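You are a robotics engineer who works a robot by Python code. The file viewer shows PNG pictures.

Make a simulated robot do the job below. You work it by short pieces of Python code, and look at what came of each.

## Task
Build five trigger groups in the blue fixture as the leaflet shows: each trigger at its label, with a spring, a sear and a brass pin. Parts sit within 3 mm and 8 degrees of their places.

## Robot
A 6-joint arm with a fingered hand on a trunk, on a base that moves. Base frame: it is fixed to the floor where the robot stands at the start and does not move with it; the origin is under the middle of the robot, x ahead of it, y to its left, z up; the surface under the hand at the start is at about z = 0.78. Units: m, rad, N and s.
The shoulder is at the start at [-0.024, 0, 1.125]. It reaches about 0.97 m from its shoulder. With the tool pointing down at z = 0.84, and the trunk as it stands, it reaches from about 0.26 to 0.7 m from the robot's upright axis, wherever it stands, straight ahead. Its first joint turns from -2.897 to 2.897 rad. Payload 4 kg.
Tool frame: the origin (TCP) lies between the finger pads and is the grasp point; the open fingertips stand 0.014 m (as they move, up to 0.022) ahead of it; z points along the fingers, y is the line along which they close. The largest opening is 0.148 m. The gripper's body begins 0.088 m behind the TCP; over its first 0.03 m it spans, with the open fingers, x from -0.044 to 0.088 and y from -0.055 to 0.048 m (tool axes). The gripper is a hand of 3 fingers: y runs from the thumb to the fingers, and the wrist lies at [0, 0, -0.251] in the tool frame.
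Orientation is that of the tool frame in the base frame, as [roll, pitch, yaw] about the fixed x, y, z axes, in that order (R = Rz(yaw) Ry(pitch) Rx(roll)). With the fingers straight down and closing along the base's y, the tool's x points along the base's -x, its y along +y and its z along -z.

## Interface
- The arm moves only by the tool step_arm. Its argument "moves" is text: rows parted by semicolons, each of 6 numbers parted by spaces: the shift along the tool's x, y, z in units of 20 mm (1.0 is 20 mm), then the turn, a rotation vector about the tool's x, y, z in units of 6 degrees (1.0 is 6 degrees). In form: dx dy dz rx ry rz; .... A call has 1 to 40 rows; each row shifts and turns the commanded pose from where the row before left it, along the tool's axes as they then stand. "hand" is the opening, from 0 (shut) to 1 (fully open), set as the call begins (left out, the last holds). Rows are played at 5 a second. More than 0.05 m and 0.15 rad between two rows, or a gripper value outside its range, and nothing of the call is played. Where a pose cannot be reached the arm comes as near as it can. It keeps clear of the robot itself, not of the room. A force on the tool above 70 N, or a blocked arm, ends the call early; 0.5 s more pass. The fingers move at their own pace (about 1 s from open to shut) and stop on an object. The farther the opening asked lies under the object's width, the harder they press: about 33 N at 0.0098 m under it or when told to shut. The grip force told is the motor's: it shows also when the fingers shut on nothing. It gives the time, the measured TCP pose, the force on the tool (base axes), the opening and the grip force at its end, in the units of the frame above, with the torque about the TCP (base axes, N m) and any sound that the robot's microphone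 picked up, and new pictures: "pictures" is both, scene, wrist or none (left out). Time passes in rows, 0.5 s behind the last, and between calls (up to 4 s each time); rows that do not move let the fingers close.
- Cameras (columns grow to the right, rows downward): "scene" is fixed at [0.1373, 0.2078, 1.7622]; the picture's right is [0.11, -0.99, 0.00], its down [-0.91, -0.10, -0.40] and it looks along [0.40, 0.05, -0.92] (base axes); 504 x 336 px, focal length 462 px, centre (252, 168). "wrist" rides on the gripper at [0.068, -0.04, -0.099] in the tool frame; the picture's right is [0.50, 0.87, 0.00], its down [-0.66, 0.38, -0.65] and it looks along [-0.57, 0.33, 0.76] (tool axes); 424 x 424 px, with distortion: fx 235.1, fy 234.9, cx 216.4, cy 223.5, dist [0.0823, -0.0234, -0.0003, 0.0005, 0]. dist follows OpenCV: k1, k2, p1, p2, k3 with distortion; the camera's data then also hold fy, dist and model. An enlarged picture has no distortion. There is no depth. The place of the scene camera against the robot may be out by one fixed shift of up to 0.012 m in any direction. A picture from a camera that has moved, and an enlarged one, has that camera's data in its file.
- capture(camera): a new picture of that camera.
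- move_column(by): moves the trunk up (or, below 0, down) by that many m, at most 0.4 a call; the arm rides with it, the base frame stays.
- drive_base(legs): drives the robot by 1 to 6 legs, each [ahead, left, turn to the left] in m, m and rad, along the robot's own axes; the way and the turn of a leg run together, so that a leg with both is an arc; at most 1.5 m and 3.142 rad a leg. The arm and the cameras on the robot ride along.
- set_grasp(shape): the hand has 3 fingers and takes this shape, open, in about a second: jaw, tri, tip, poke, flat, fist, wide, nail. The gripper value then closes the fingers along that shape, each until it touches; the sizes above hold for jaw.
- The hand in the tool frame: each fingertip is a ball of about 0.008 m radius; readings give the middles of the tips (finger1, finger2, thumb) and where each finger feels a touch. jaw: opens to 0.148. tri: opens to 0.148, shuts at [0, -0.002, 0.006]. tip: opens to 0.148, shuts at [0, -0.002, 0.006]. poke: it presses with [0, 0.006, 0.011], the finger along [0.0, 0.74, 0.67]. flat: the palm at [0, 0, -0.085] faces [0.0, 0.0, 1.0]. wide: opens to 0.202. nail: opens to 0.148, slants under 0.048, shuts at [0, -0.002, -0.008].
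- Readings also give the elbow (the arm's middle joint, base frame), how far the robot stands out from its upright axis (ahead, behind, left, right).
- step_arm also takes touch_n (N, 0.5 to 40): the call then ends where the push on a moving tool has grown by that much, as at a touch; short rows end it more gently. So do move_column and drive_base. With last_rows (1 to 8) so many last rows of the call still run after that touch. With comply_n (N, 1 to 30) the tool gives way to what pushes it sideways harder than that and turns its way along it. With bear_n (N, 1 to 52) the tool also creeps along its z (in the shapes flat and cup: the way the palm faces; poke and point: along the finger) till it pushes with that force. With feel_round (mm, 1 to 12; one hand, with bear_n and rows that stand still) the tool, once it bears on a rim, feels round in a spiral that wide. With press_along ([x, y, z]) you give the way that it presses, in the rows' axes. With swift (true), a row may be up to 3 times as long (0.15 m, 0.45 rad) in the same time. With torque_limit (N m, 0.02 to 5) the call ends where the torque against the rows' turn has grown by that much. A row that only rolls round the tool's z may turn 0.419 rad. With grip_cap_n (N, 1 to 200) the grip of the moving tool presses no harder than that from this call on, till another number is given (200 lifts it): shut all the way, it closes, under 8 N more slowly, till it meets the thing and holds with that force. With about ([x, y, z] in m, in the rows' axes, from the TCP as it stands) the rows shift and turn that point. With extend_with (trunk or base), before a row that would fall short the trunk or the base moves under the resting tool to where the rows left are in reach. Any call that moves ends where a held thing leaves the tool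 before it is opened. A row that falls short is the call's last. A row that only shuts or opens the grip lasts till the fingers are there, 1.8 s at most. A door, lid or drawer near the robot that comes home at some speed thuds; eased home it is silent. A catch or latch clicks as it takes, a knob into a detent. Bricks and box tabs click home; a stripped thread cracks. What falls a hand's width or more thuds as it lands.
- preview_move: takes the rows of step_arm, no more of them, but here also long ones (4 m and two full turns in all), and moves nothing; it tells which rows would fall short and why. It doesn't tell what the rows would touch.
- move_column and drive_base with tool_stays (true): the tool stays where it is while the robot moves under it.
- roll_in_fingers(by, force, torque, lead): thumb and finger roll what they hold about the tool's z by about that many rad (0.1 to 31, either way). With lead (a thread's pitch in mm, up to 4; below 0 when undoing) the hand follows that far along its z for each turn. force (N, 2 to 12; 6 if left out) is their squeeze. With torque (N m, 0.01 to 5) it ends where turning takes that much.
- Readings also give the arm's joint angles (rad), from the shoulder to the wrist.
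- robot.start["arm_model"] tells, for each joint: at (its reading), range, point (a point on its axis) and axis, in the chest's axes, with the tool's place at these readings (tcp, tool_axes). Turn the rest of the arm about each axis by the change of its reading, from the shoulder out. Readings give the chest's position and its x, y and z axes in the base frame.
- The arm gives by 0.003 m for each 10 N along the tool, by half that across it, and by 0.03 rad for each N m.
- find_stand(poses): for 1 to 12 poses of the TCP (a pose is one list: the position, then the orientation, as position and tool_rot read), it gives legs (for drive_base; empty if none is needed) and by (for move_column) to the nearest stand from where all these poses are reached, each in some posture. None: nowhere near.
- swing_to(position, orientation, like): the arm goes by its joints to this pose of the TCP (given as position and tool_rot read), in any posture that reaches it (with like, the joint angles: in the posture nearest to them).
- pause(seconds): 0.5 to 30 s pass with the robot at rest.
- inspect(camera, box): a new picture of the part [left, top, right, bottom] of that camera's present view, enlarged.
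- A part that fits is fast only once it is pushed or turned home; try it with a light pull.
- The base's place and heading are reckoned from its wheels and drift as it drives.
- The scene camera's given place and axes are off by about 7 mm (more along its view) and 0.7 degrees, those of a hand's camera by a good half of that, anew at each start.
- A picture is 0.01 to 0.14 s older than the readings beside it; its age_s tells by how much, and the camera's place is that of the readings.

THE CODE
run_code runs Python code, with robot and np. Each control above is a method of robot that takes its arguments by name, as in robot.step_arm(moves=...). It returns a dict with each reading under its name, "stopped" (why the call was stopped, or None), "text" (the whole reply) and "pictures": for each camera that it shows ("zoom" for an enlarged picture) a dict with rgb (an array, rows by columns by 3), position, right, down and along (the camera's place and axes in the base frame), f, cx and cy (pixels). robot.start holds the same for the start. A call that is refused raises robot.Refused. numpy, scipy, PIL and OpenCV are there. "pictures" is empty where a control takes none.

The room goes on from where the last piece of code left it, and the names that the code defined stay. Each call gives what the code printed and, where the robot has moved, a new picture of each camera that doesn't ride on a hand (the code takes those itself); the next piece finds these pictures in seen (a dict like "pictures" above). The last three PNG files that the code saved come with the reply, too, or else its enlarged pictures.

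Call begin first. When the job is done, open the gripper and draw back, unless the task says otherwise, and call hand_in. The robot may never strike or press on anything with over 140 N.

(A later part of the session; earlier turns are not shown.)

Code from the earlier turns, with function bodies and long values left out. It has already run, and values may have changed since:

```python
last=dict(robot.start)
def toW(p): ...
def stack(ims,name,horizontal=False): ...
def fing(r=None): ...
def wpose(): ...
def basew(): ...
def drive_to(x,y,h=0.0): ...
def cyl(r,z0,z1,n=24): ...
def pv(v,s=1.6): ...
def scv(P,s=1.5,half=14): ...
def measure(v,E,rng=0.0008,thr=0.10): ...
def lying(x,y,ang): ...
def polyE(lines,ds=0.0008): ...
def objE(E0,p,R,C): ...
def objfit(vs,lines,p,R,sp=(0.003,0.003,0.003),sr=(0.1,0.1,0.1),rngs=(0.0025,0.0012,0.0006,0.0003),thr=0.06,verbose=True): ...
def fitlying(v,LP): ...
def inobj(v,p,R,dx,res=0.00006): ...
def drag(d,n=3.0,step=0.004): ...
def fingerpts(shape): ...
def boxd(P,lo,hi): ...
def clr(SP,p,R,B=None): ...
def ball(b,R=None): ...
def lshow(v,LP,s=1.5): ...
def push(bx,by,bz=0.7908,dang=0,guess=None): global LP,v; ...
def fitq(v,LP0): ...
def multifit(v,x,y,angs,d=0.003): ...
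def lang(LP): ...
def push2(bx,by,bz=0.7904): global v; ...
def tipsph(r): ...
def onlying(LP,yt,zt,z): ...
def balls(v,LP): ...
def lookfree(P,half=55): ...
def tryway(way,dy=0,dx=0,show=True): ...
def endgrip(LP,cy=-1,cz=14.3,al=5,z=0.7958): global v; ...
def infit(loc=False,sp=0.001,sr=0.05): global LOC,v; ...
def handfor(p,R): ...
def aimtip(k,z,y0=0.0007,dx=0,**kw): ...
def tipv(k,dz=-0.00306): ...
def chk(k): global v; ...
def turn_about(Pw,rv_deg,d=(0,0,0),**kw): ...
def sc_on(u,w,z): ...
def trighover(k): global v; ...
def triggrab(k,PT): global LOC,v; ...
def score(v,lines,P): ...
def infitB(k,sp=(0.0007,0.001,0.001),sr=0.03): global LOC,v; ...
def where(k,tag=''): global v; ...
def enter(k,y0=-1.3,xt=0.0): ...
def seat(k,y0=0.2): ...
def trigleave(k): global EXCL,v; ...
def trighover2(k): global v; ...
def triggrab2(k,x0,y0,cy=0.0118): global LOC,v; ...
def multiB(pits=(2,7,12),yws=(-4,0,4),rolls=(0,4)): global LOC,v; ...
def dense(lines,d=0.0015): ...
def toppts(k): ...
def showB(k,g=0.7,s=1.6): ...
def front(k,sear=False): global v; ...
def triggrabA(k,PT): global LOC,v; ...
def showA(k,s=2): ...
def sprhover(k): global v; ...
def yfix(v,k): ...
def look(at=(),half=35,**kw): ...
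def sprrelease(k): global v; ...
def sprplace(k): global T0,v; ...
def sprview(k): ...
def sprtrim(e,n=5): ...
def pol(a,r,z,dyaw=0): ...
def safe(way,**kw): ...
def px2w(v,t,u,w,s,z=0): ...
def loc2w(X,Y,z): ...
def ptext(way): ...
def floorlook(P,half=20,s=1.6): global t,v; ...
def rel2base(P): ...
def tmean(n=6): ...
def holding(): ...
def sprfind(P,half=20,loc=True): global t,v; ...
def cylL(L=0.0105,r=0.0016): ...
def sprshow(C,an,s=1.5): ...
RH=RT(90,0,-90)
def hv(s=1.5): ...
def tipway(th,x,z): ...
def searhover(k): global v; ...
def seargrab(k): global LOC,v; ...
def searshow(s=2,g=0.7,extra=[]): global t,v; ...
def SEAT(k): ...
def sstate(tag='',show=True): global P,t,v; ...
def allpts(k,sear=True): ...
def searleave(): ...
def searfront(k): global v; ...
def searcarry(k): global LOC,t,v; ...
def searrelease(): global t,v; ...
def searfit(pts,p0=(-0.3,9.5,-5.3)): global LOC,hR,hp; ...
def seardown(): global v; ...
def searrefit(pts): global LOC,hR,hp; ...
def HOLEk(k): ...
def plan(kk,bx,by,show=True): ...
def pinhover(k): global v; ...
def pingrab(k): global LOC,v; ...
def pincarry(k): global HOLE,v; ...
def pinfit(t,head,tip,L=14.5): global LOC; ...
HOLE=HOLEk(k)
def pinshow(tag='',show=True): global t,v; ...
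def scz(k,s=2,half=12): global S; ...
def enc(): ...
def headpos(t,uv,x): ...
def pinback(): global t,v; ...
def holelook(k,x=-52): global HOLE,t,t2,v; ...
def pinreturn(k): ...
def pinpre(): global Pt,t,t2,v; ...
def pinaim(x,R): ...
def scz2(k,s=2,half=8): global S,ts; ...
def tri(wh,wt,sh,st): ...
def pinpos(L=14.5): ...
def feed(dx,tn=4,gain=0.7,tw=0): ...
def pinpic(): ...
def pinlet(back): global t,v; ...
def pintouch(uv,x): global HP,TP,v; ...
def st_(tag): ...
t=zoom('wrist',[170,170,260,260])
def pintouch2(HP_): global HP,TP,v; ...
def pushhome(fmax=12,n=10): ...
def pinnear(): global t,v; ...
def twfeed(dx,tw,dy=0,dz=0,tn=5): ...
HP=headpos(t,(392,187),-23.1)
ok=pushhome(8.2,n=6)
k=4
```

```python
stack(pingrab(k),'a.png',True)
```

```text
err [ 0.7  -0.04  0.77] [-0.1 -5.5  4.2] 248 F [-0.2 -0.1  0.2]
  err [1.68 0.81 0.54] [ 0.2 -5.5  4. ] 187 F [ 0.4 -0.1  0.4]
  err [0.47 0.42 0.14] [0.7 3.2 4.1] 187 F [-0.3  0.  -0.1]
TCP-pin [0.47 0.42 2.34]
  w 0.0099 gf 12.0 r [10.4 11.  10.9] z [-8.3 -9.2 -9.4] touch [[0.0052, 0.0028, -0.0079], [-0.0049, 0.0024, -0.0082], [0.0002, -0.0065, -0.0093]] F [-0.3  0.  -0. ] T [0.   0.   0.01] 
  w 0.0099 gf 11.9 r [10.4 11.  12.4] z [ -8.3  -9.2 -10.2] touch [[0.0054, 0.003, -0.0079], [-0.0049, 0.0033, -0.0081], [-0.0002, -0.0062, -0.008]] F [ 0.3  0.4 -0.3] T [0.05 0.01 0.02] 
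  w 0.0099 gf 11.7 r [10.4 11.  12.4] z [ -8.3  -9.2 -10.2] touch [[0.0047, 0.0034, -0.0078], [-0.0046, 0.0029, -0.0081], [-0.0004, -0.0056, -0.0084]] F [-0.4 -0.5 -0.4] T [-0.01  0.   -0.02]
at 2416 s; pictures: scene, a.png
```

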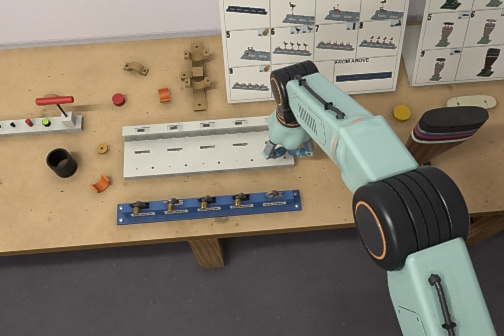

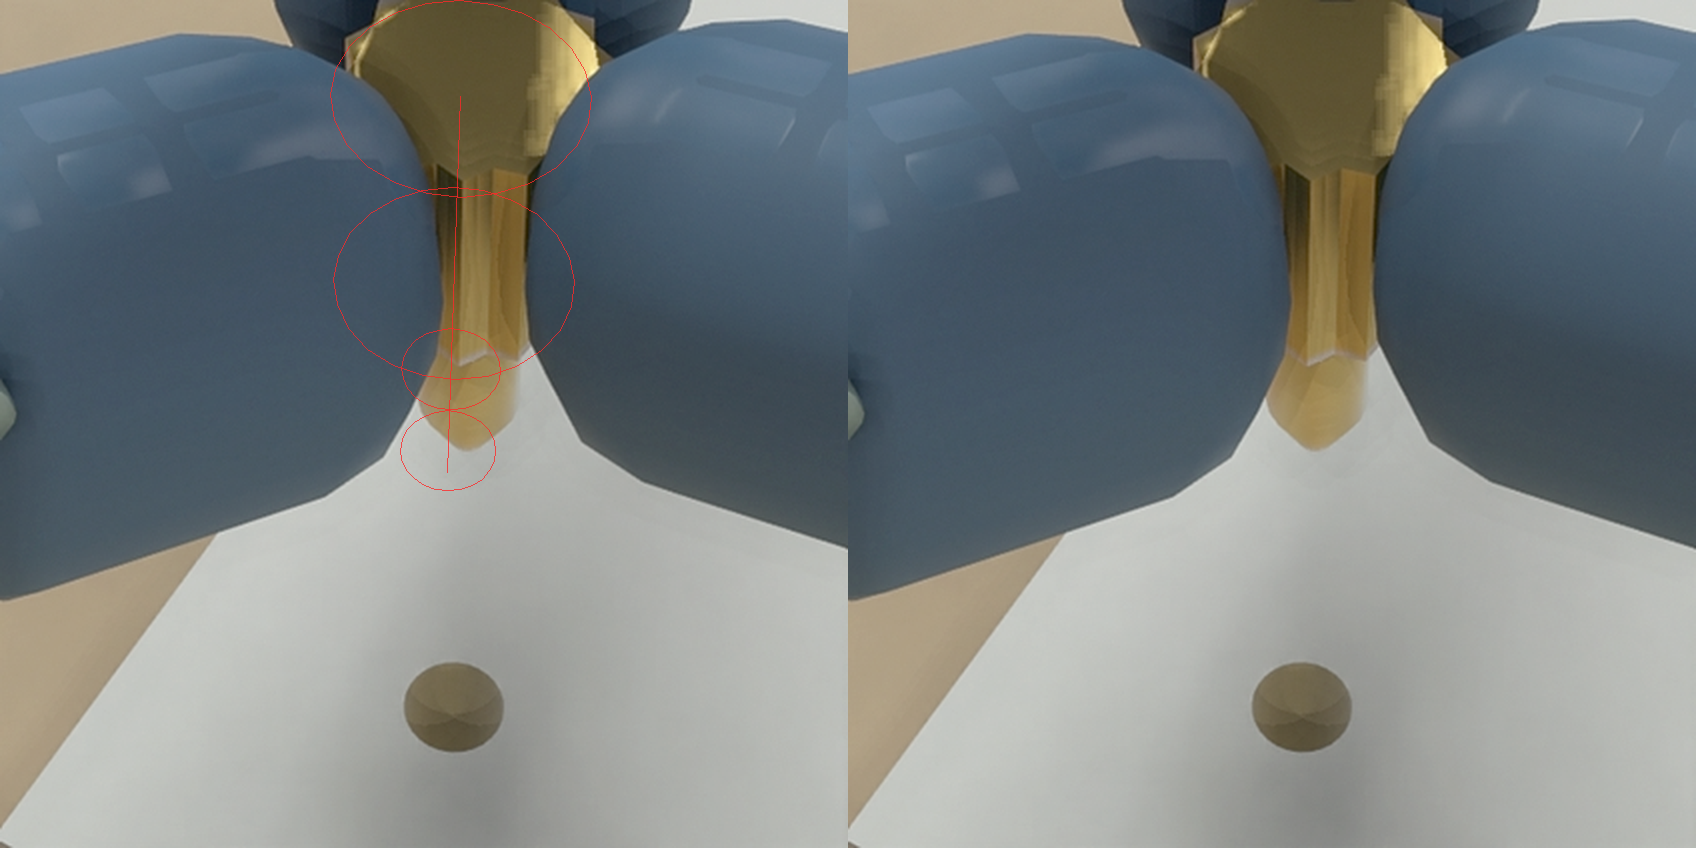

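```python
pincarry(k); pinpre()
```

```text
every row is in reach
  w 0.0089 gf 10.0 r [10.4 11.  12. ] z [-8.3 -9.2 -9.2] touch [[0.0067, 0.003, -0.0077], [-0.005, 0.0021, -0.0094], [0.0011, -0.0063, -0.0091]] F [-0.5  0.1 -0.1] T [ 0.    0.01 -0.03] 
[-0.674, 0.983, 0.0, 2.292, -2.447, 1.81, 0.087]
look: TCP [455.73 115.87 920.14] corr [ 0.1  0.8  0.1  0.  -0.1  0.8] edges (294, 0.9)
  w 0.0089 gf 9.6 r [10.4 11.  12. ] z [-8.3 -9.2 -9.2] touch [[0.006, 0.0031, -0.0079], [-0.0049, 0.0016, -0.0086], [0.0014, -0.0052, -0.0094]] F [ 0.3  0.4 -0.3] T [-0.01 -0.03 -0.01] 
look: TCP [455.89 117.96 828.48] corr [-0.5  0.7  0.5  0.   2.2  1.2] edges (297, 0.9)
[-60.21   2.87  -2.  ]
every row is in reach
look: TCP [459.95 114.88 829.73] corr [-0.3  0.6 -0.3  0.9  0.3  0.7] edges (304, 0.92)
trig [ 0.11  0.74 -0.09] [ 0.1 -0.  -0. ]
at 2430 s; pictures: scene, a.png
```

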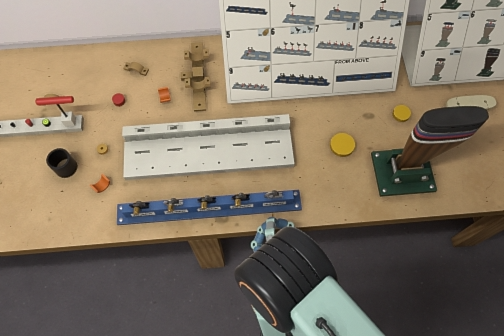

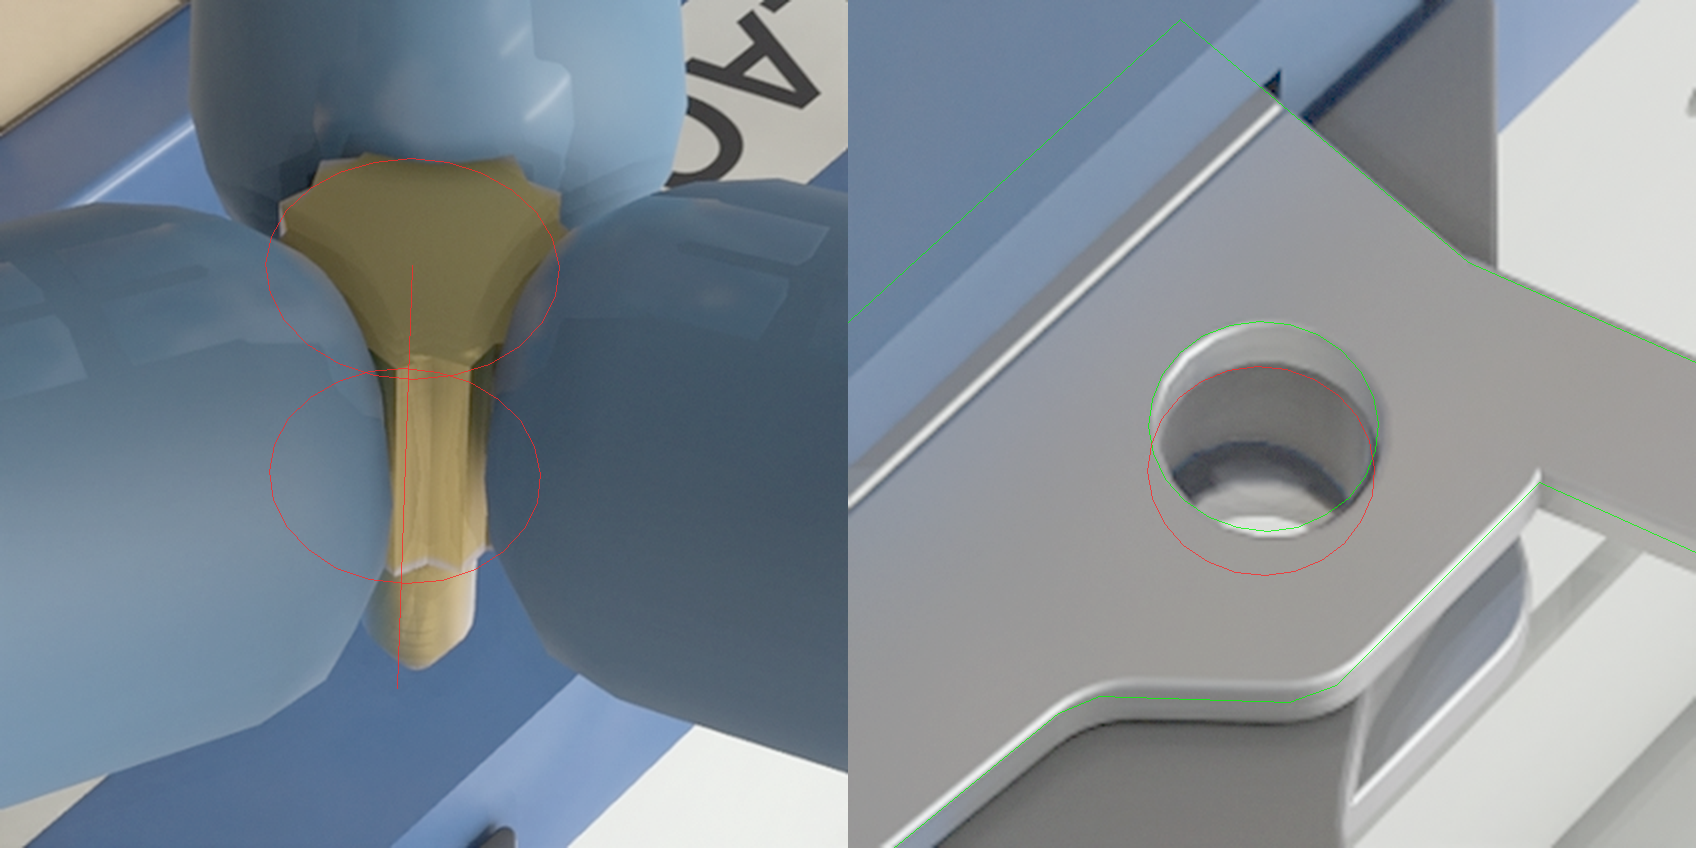

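```python
pinfit(t,(422,252),(415,649))
BIAS=np.zeros(3); pinnear()
```

```text
head [ -0.38   0.53 -10.66] tip [-0.95  0.31 16.84] tilt 1.3
  err [ 0.39  1.65 -0.52] [ 3.9 -1.9 -1.3] 368 F [ 0.2 -0.4 -0.2]
  err [ 0.33  0.6  -0.52] [ 4.  -1.9 -1.2] 362 F [-0.   0.3 -0.3]
 TCP [-24.65   0.79  -1.  ] head [-35.31   1.05  -1.63] tip [-7.81  1.62 -1.49] (362, 0.9) F [-0.2 -0.  -0.1]
  w 0.0091 gf 9.1 r [12.4 11.  12.2] z [-9.7 -9.2 -9.2] touch [[0.0056, 0.0025, -0.0079], [-0.0047, 0.0019, -0.0094], [0.001, -0.0063, -0.0091]] F [-0.2 -0.  -0.1] T [-0.02 -0.01 -0.01]
at 2434 s; pictures: scene, a.png
```

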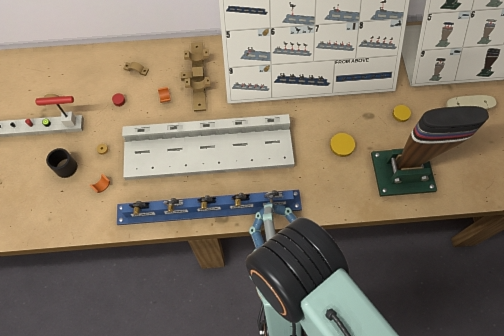

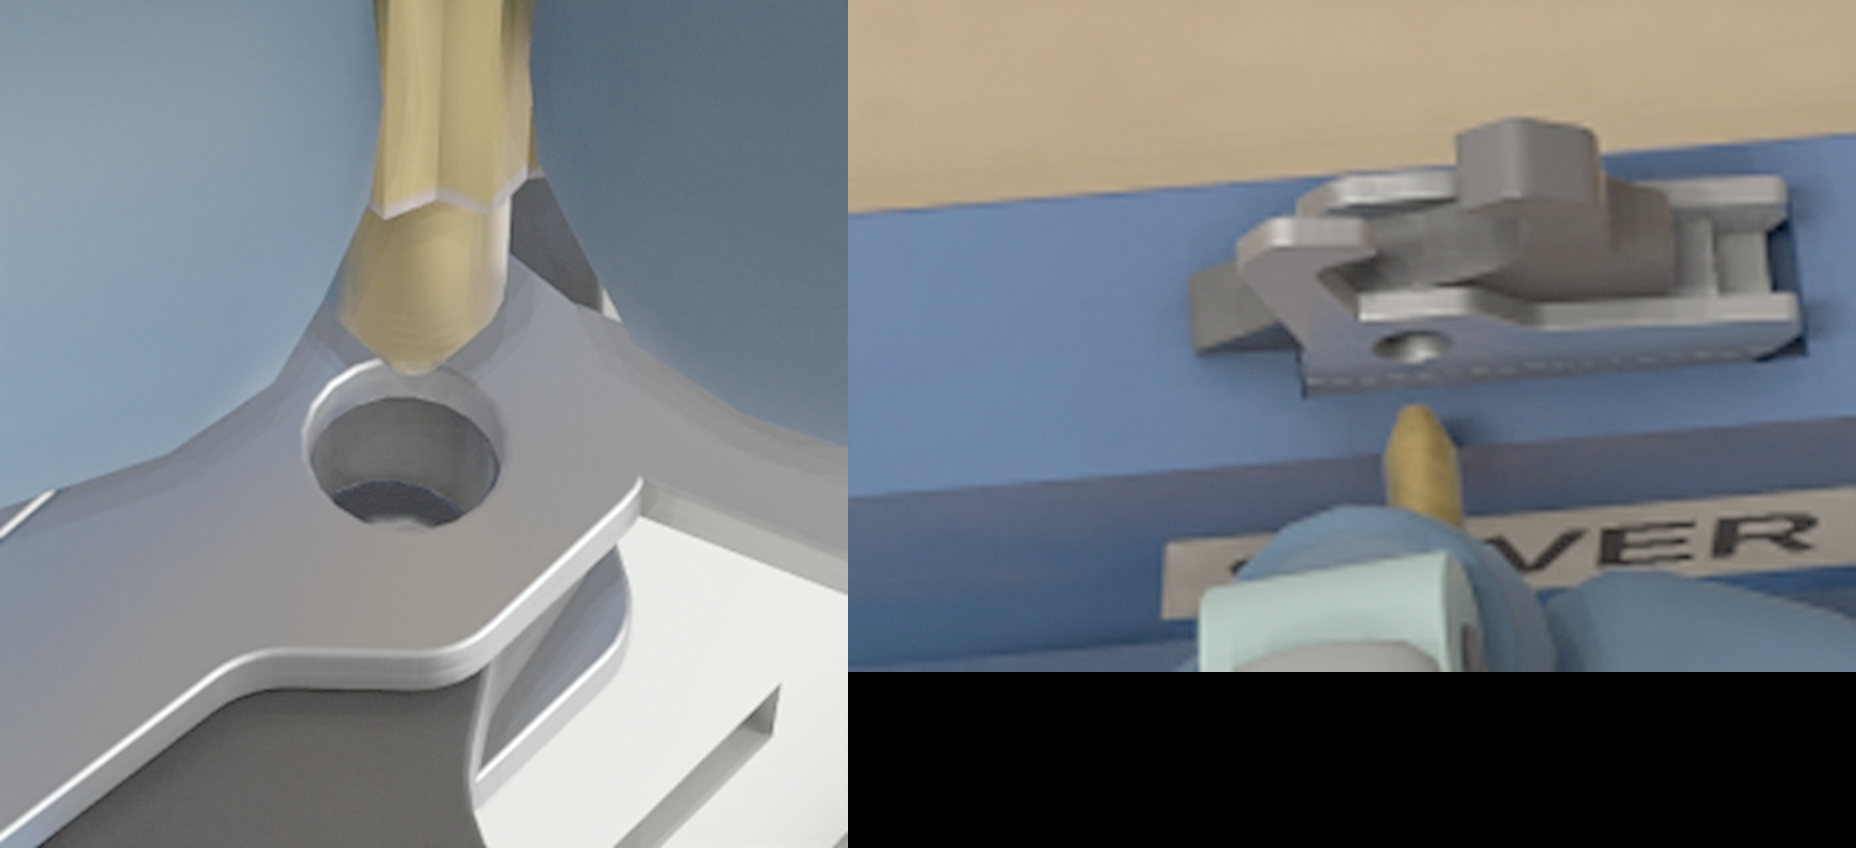

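```python
BIAS=np.zeros(3); BIAS=tri((403,443),(414,353),(564,346),(568,409)); print(BIAS)
AIM=np.array([0,0.1,-0.45])/1000
a=feed(2.5); a=feed(2); a=feed(1.5)
stack([a,scz2(k,half=10)],'a.png',True); fing()
```

```text
tip by two views [-9.59  0.18  0.09] res [ 0.3 -0.6  0.6 -0.5] by wrist [-7.81  1.62 -1.49]
[-1.7752 -1.435   1.5813]
 TCP [-21.85  -0.32  -0.28] head [-33.4   -0.78  -0.12] tip [-6.79 -0.92  0.81] (371, 0.88) F [ 0.2  0.1 -0.3]
 TCP [-20.28  -0.32  -1.89] head [-31.82  -0.78  -1.72] tip [-5.22 -0.93 -0.79] (370, 0.89) F [ 0.1  0.4 -0.3]
 TCP [-19.21   0.57  -0.87] head [-30.75   0.11  -0.71] tip [-4.15 -0.04  0.22] (386, 0.87) F [-0.4  0.  -0.2]
  w 0.009 gf 9.5 r [11.  11.  12.2] z [-9.7 -9.2 -9.2] touch [[0.0056, 0.0022, -0.0084], [-0.0047, 0.0021, -0.0085], [0.0011, -0.0061, -0.0087]] F [-0.4  0.  -0.2] T [ 0.02 -0.05 -0.02]
at 2439 s; pictures: scene, a.png
```

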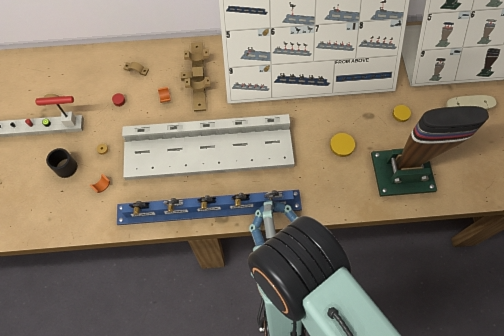

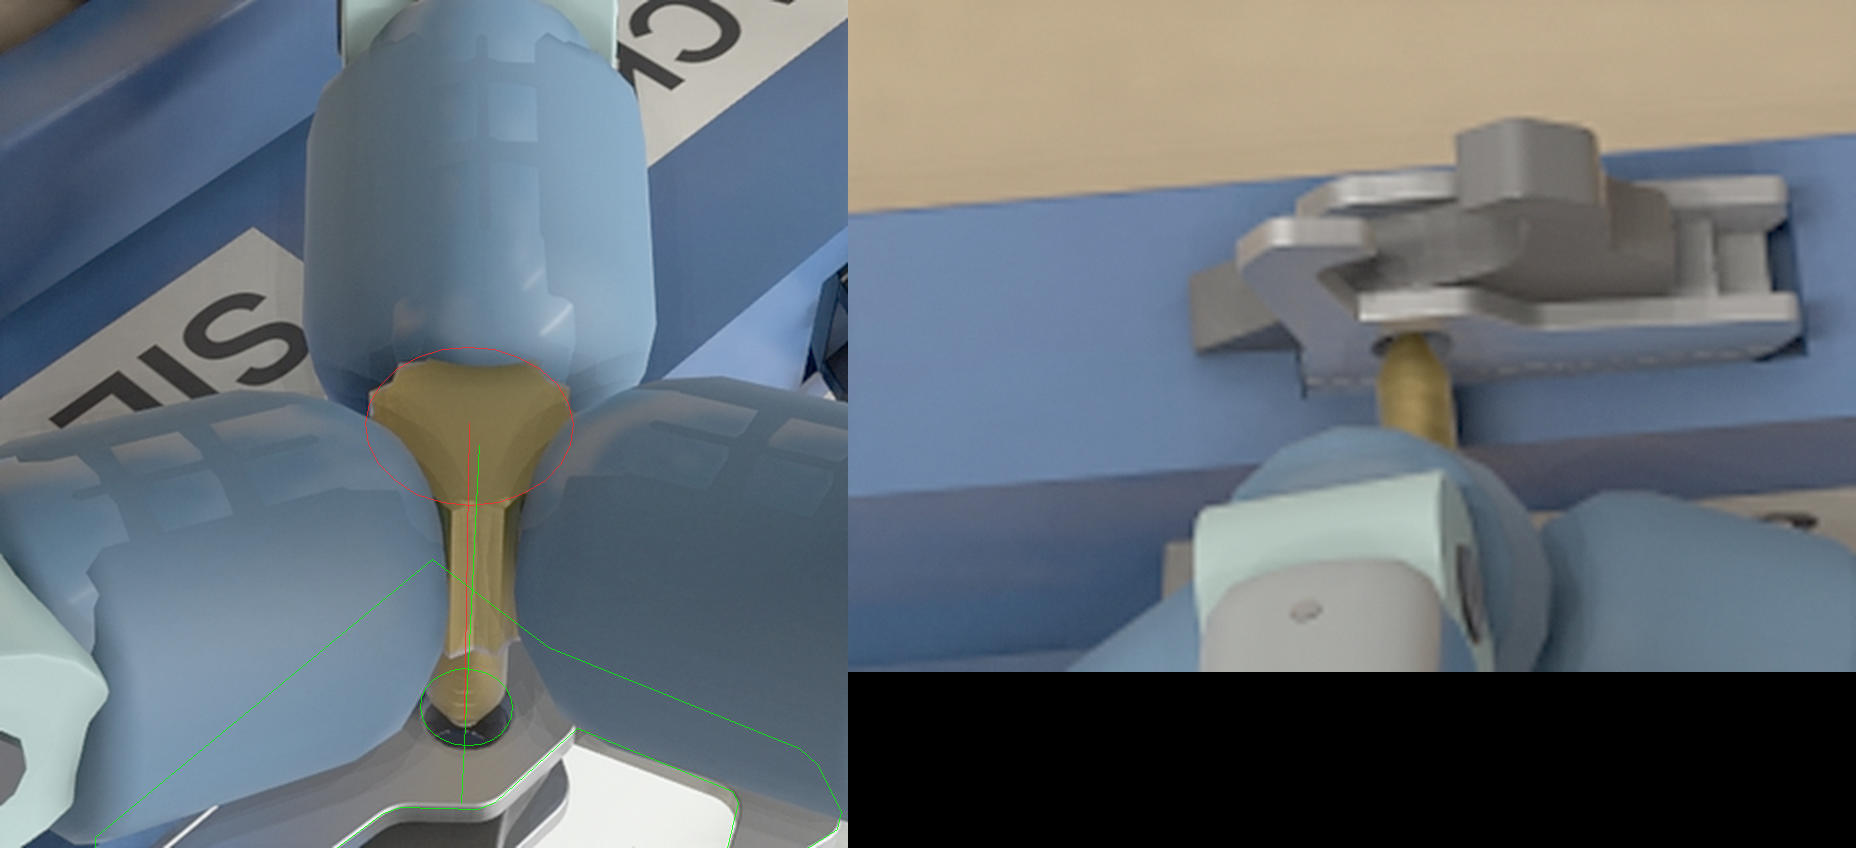

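```python
a=feed(1.8,gain=0.8); i1=scz2(k,s=1.2,half=10)
h_,t_=pinpos()
if t_[2]>0.3: a=feed(0,gain=0.8)
a=feed(2,tw=5,tn=5); fing()
stack([a,scz2(k,half=10)],'a.png',True)
```

```text
TCP [-17.23   0.27  -0.85] head [-28.78  -0.19  -0.69] tip [-2.17 -0.35  0.24] (385, 0.89) F [ 0.  -0.2  0.1]
 TCP [-15.3    0.11  -0.85] head [-26.84  -0.36  -0.69] tip [-0.24 -0.38  0.36] (419, 0.87) F [-1.4 -0.1  0.8]
  w 0.0092 gf 12.0 r [11.1 11.  12.2] z [-8.9 -9.2 -9.2] touch [[0.0048, 0.0037, -0.0073], [-0.0046, 0.0022, -0.0091], [0.0012, -0.0053, -0.0065]] F [-1.4 -0.1  0.8] T [ 0.02 -0.02  0.01]
at 2442 s; pictures: scene, a.png
```

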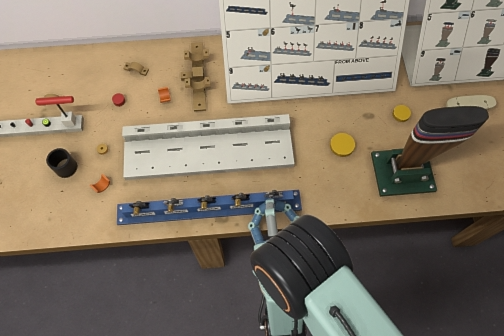

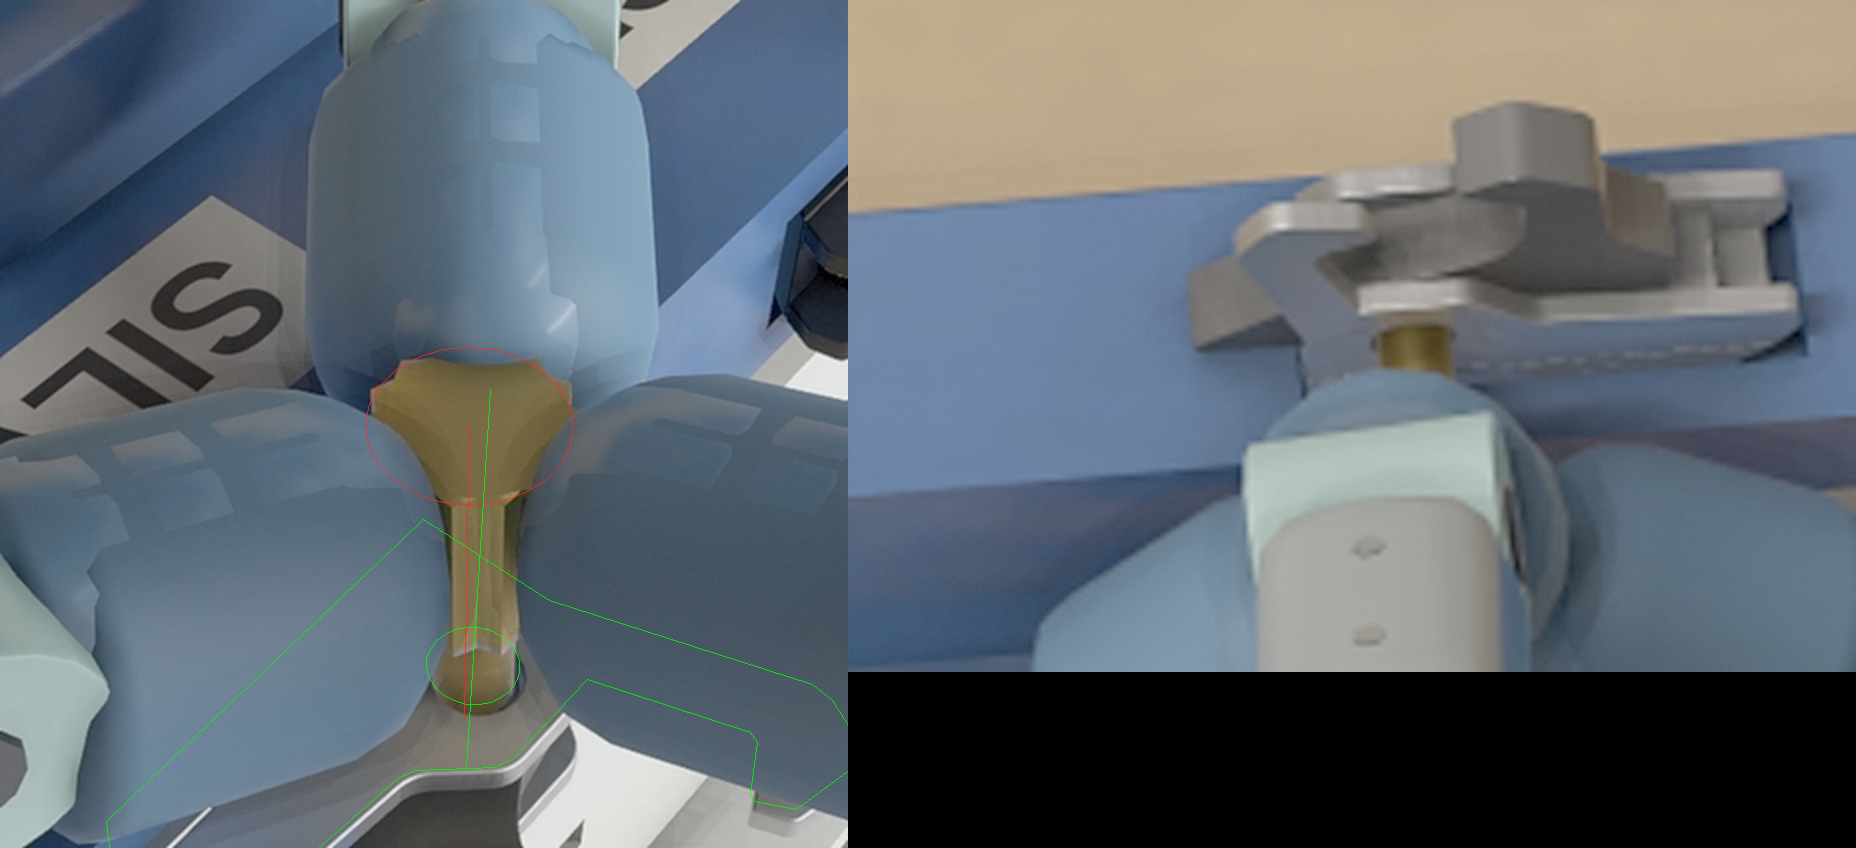

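```python
r=twfeed(2,5,dy=0,dz=-0.2); i1=scz2(k,s=1.8,half=7)
if not r['stopped']:
    F=toW(last['mean force']); r=twfeed(2,5,dy=float(np.clip(0.25*F[1],-0.4,0.4)),dz=float(np.clip(0.25*(F[2]-0.7),-0.4,0.4)))
stack([i1,scz2(k,s=1.8,half=7)],'a.png',True); fing()
```

```text
tw enc [-13.6    0.77  -1.35] F [-2.5 -1.2  0.5] [1.2, -6.5, -6.7] None
tw enc [-11.86  -0.2   -1.35] F [-2.2 -0.5  2.6] [1.7, -6.1, -5.2] None
  w 0.0094 gf 11.7 r [11.6 11.  12.5] z [-8.6 -9.2 -9.2] touch [[0.0058, 0.0028, -0.0067], [-0.0046, 0.0018, -0.0087], [0.0017, -0.0061, -0.0052]] F [-2.2 -0.5  2.6] T [ 0.   -0.03  0.  ]
at 2446 s; pictures: scene, a.png
```

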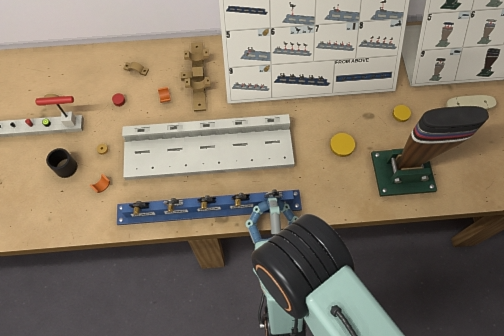

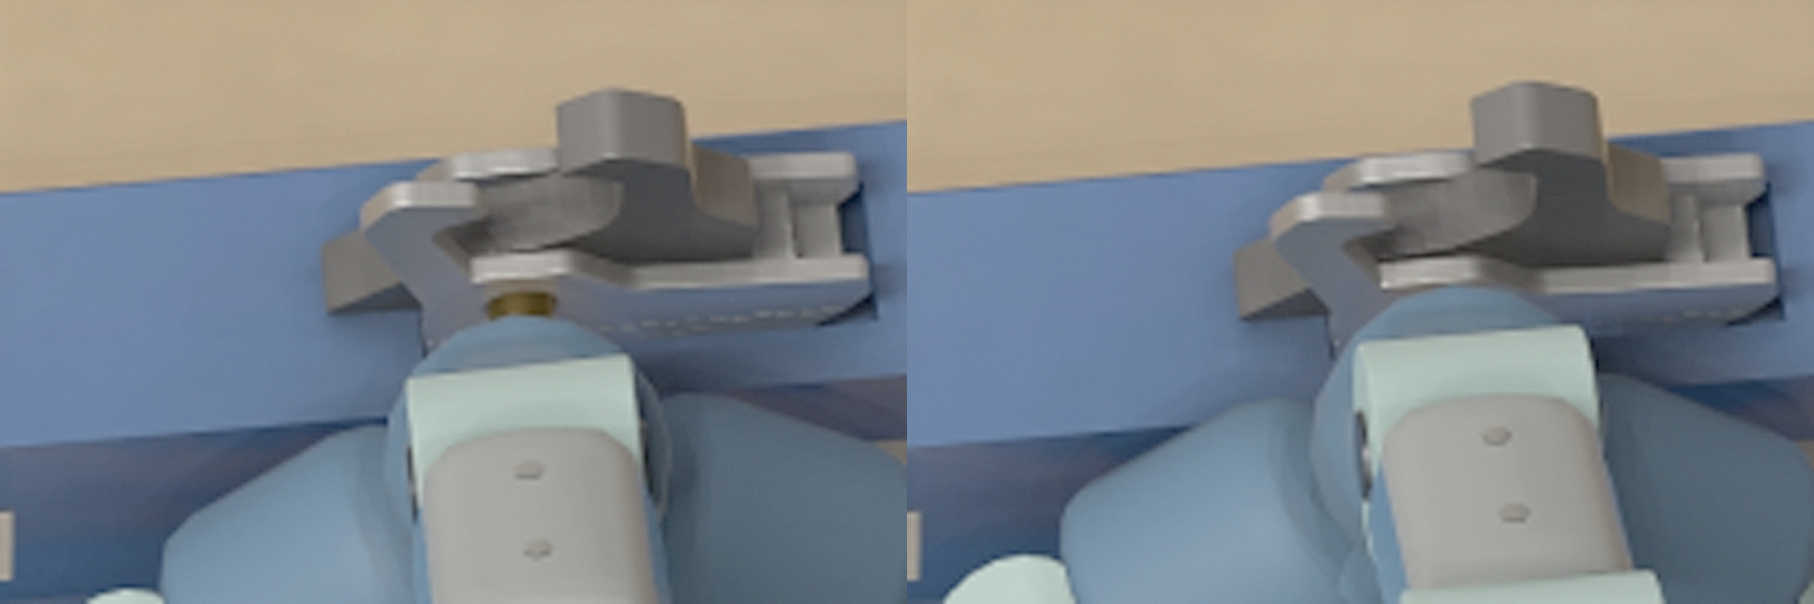

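```python
r=twfeed(3,8,dy=0,dz=0.4); pinpic(); fing()
```

```text
tw enc [-9.31 -0.22  0.15] F [-5.  -1.9  3.4] [0.9, -6.8, -5.1] None
  w 0.0097 gf 11.6 r [11.6 11.  12.5] z [-8.6 -9.2 -9.2] touch [[0.0048, 0.003, -0.0068], [-0.0044, 0.0019, -0.0087], [0.0009, -0.0068, -0.0051]] F [-5.  -1.9  3.4] T [0.   0.02 0.01]
at 2449 s; pictures: scene, a.png
```

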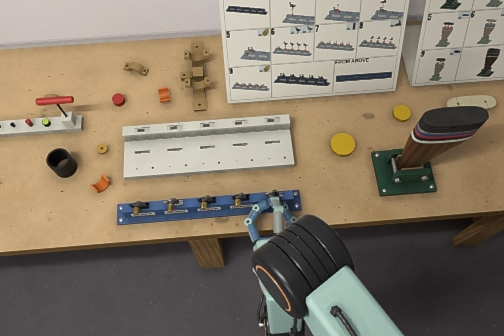

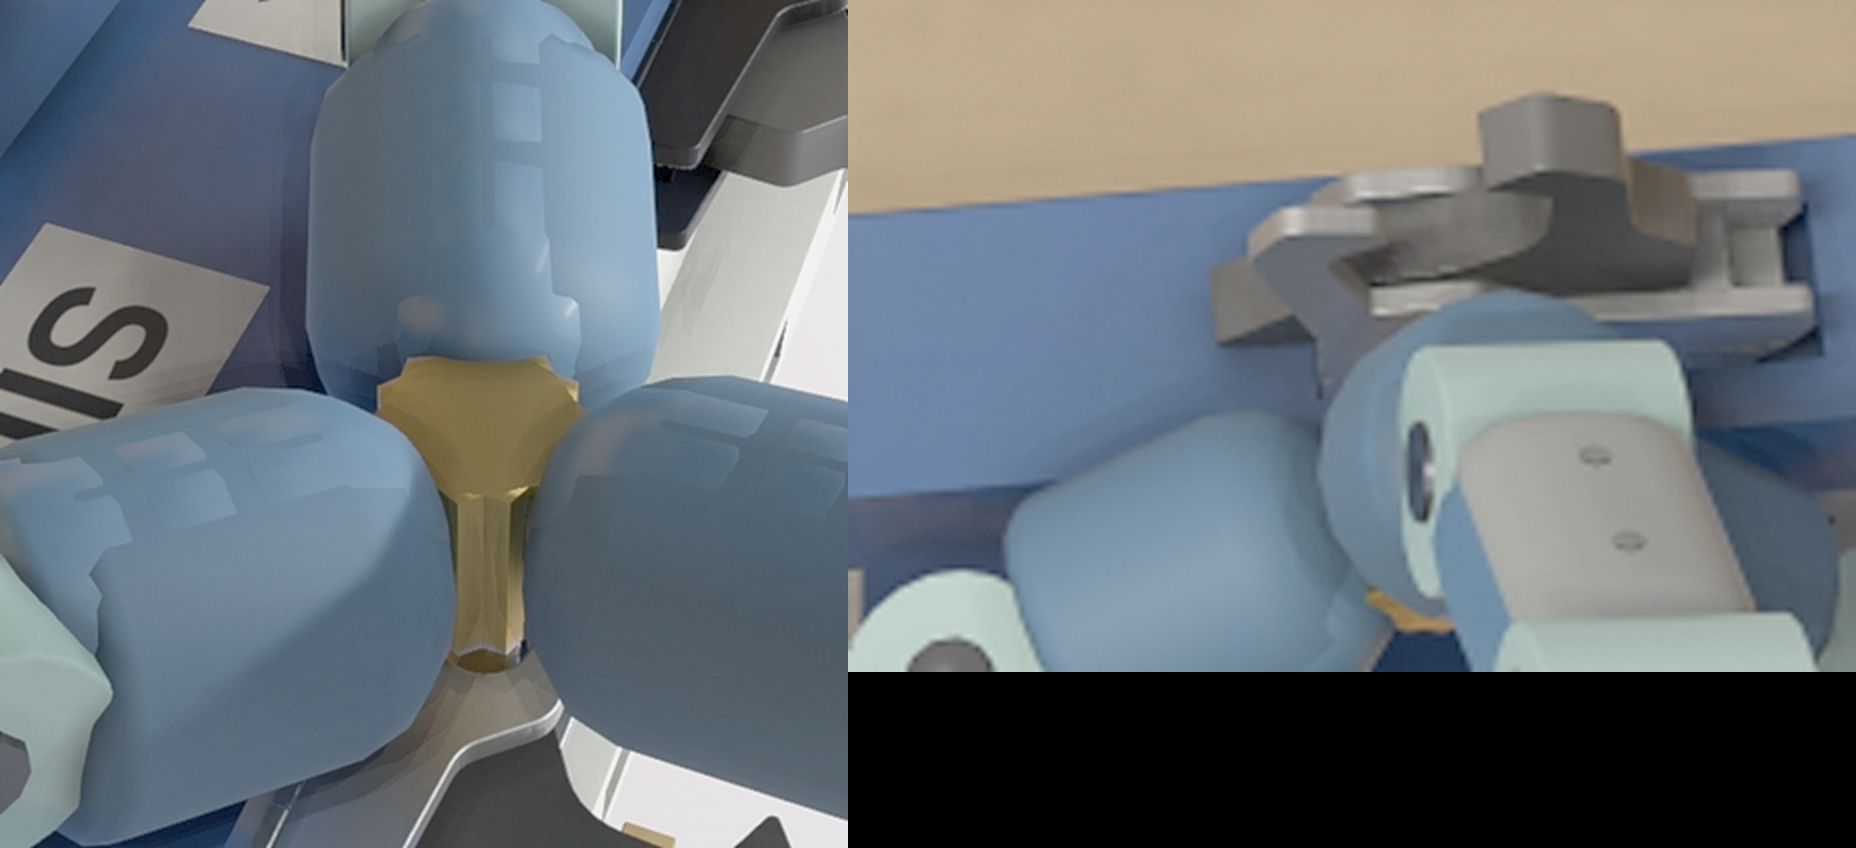

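```python
r=twfeed(0.6,2,dy=-0.5,dz=0.9,tn=6); pinpic(); fing()
```

```text
tw enc [-8.66  1.49 -0.05] F [-6.   0.  -1.4] [1.3, -6.3, -8.0] None
  w 0.0097 gf 12.3 r [11.1 11.  12.5] z [-9.7 -9.2 -9.2] touch [[0.0057, 0.0031, -0.0062], [-0.0045, 0.0016, -0.0068], [0.0013, -0.0063, -0.008]] F [-6.   0.  -1.4] T [-0.01  0.02 -0.01]
at 2450 s; pictures: scene, a.png
```

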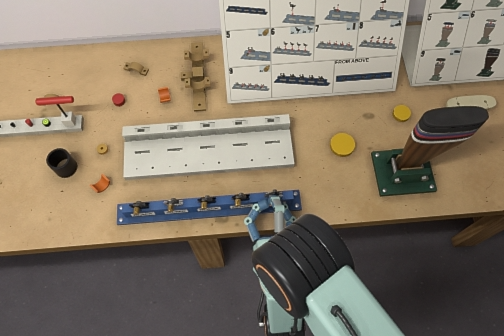

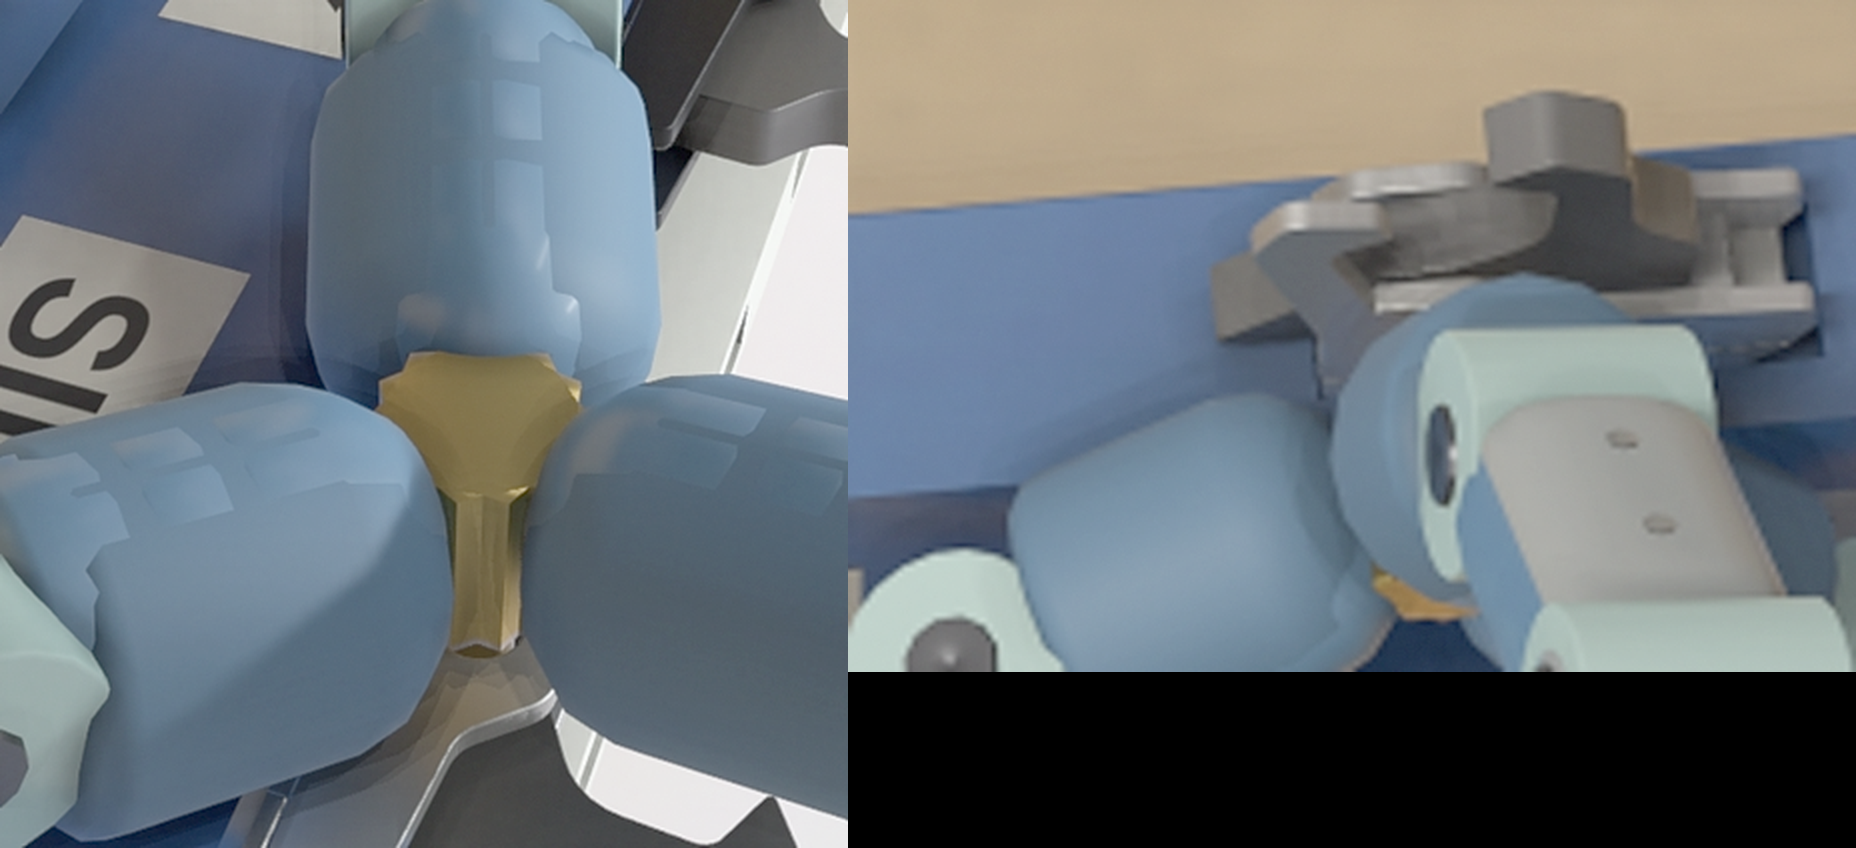

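```python
pinlet(3.0)
```

```text
w 0.0098 gf 11.9 r [11.1 11.  12.5] z [-9.7 -9.2 -9.2] touch [[0.0044, 0.004, -0.0062], [-0.0053, 0.0018, -0.0073], [0.001, -0.006, -0.0079]] F [-1.  -0.9 -0.9] T [-0.01  0.   -0.01] 
enc [-9.16  2.   -0.05]
  w 0.0133 gf 0.0 r [13.7 13.  14. ] z [-8.7 -9.1 -8.9] touch None F [-0.7 -0.3 -0.4] T [-0.05  0.02  0.03] 
  w 0.0142 gf 0.1 r [14.9 14.9 14.2] z [-7.7 -8.2 -7.5] touch None F [0.1 1.  0.6] T [0.03 0.01 0.03] 
look: TCP [466.68 114.41 830.44] corr [-0.4  0.  -0.4  0.5 -0.1  1.1] edges (325, 0.87)
at 2458 s; pictures: scene, a.png
```

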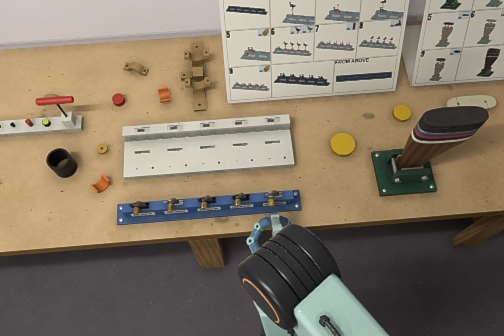

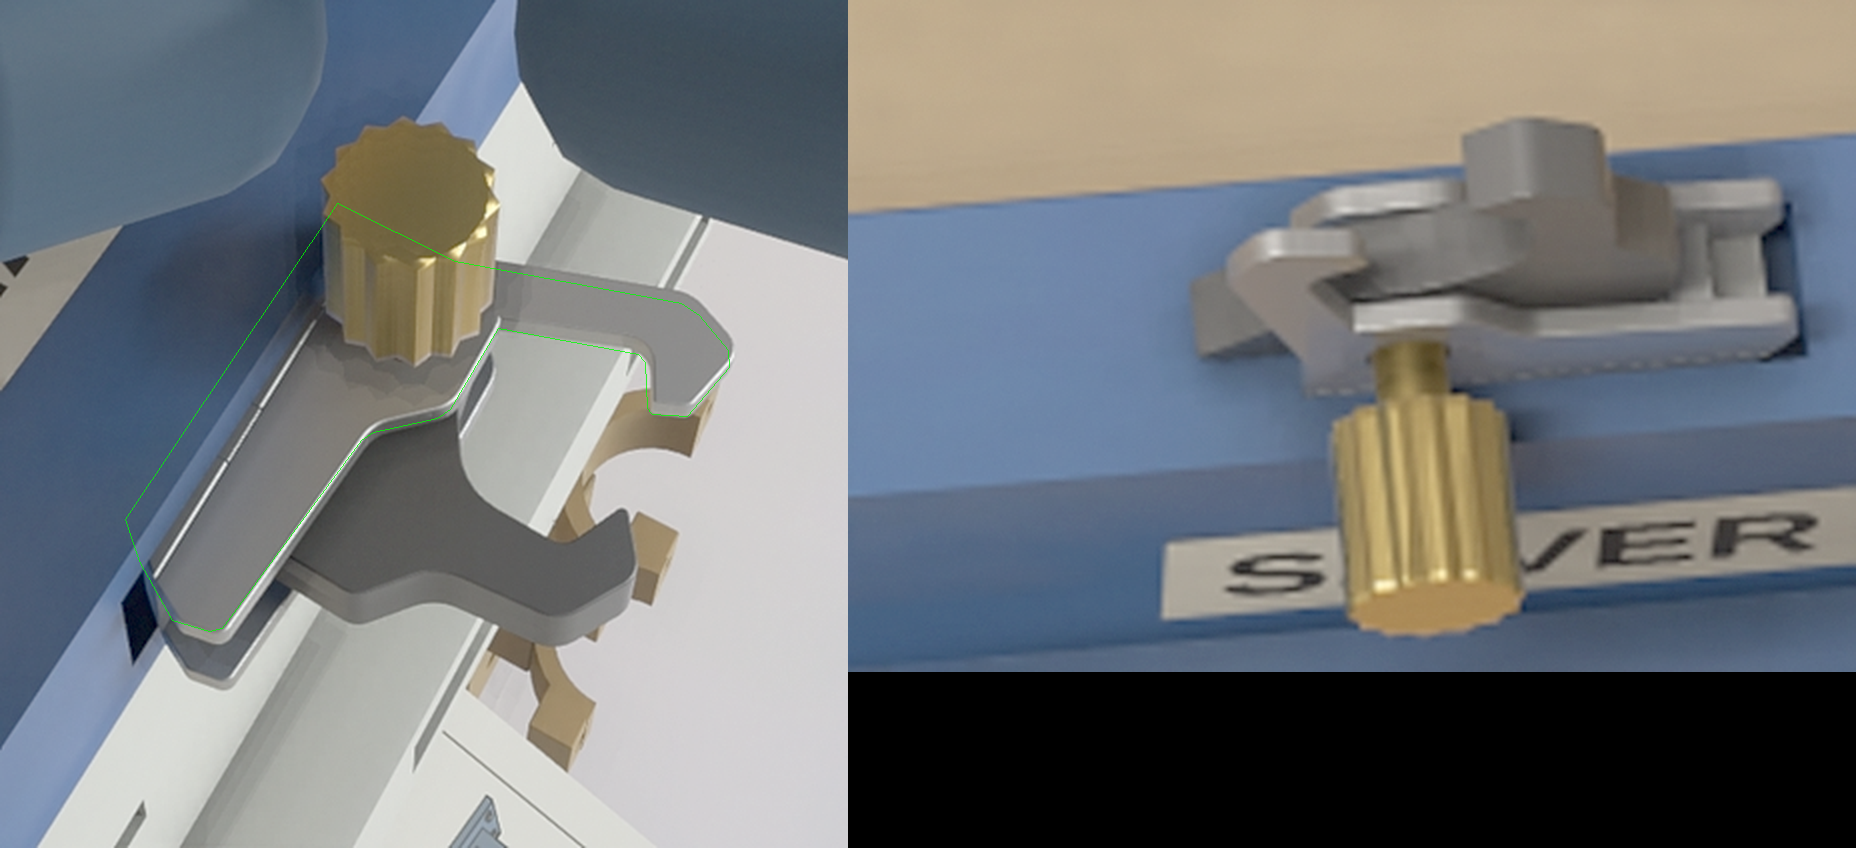

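```python
print(wpose(), k, HOLE)
```

```text
(array([0.4667, 0.1144, 0.8304]), array([[ 0.0001, -0.0005,  1.    ],
       [-1.    ,  0.0062,  0.0001],
       [-0.0062, -1.    , -0.0005]])) 4 [0.5161 0.1151 0.8305]
at 2458 s; pictures: none, as the robot has not moved
```

```python
HP=headpos(t,(411,187),-22.9); print((HP-HOLE)*1000); pintouch2(HP); pinpic()
```

```text
[-22.9      0.8626  -0.2807]
thumb [-0.5 -9.2 -8.4]
  w 0.0026 gf 0.0 r [ 9.4 10.2 10.1] z [-7.9 -7.9 -8.4] touch None F [-0.4  0.7  0. ] T [-0.02  0.    0.01] 
  err [ 0.33 -0.14  0.19] [-0.5  5.1  1. ] 299 F [ 0.1 -0.6  0.1]
t 2465.7 pW [495.  116.1 821.7] F [-2.1  0.3  0.8] gf 0.1 stopped in row 10: the force on the tool changed by as much 
touch enc [-21.11   1.    -8.75] F [-2.1  0.3  0.8] [-0.3, -8.7, -0.4] STOP
at 2466 s; pictures: scene, a.png
```

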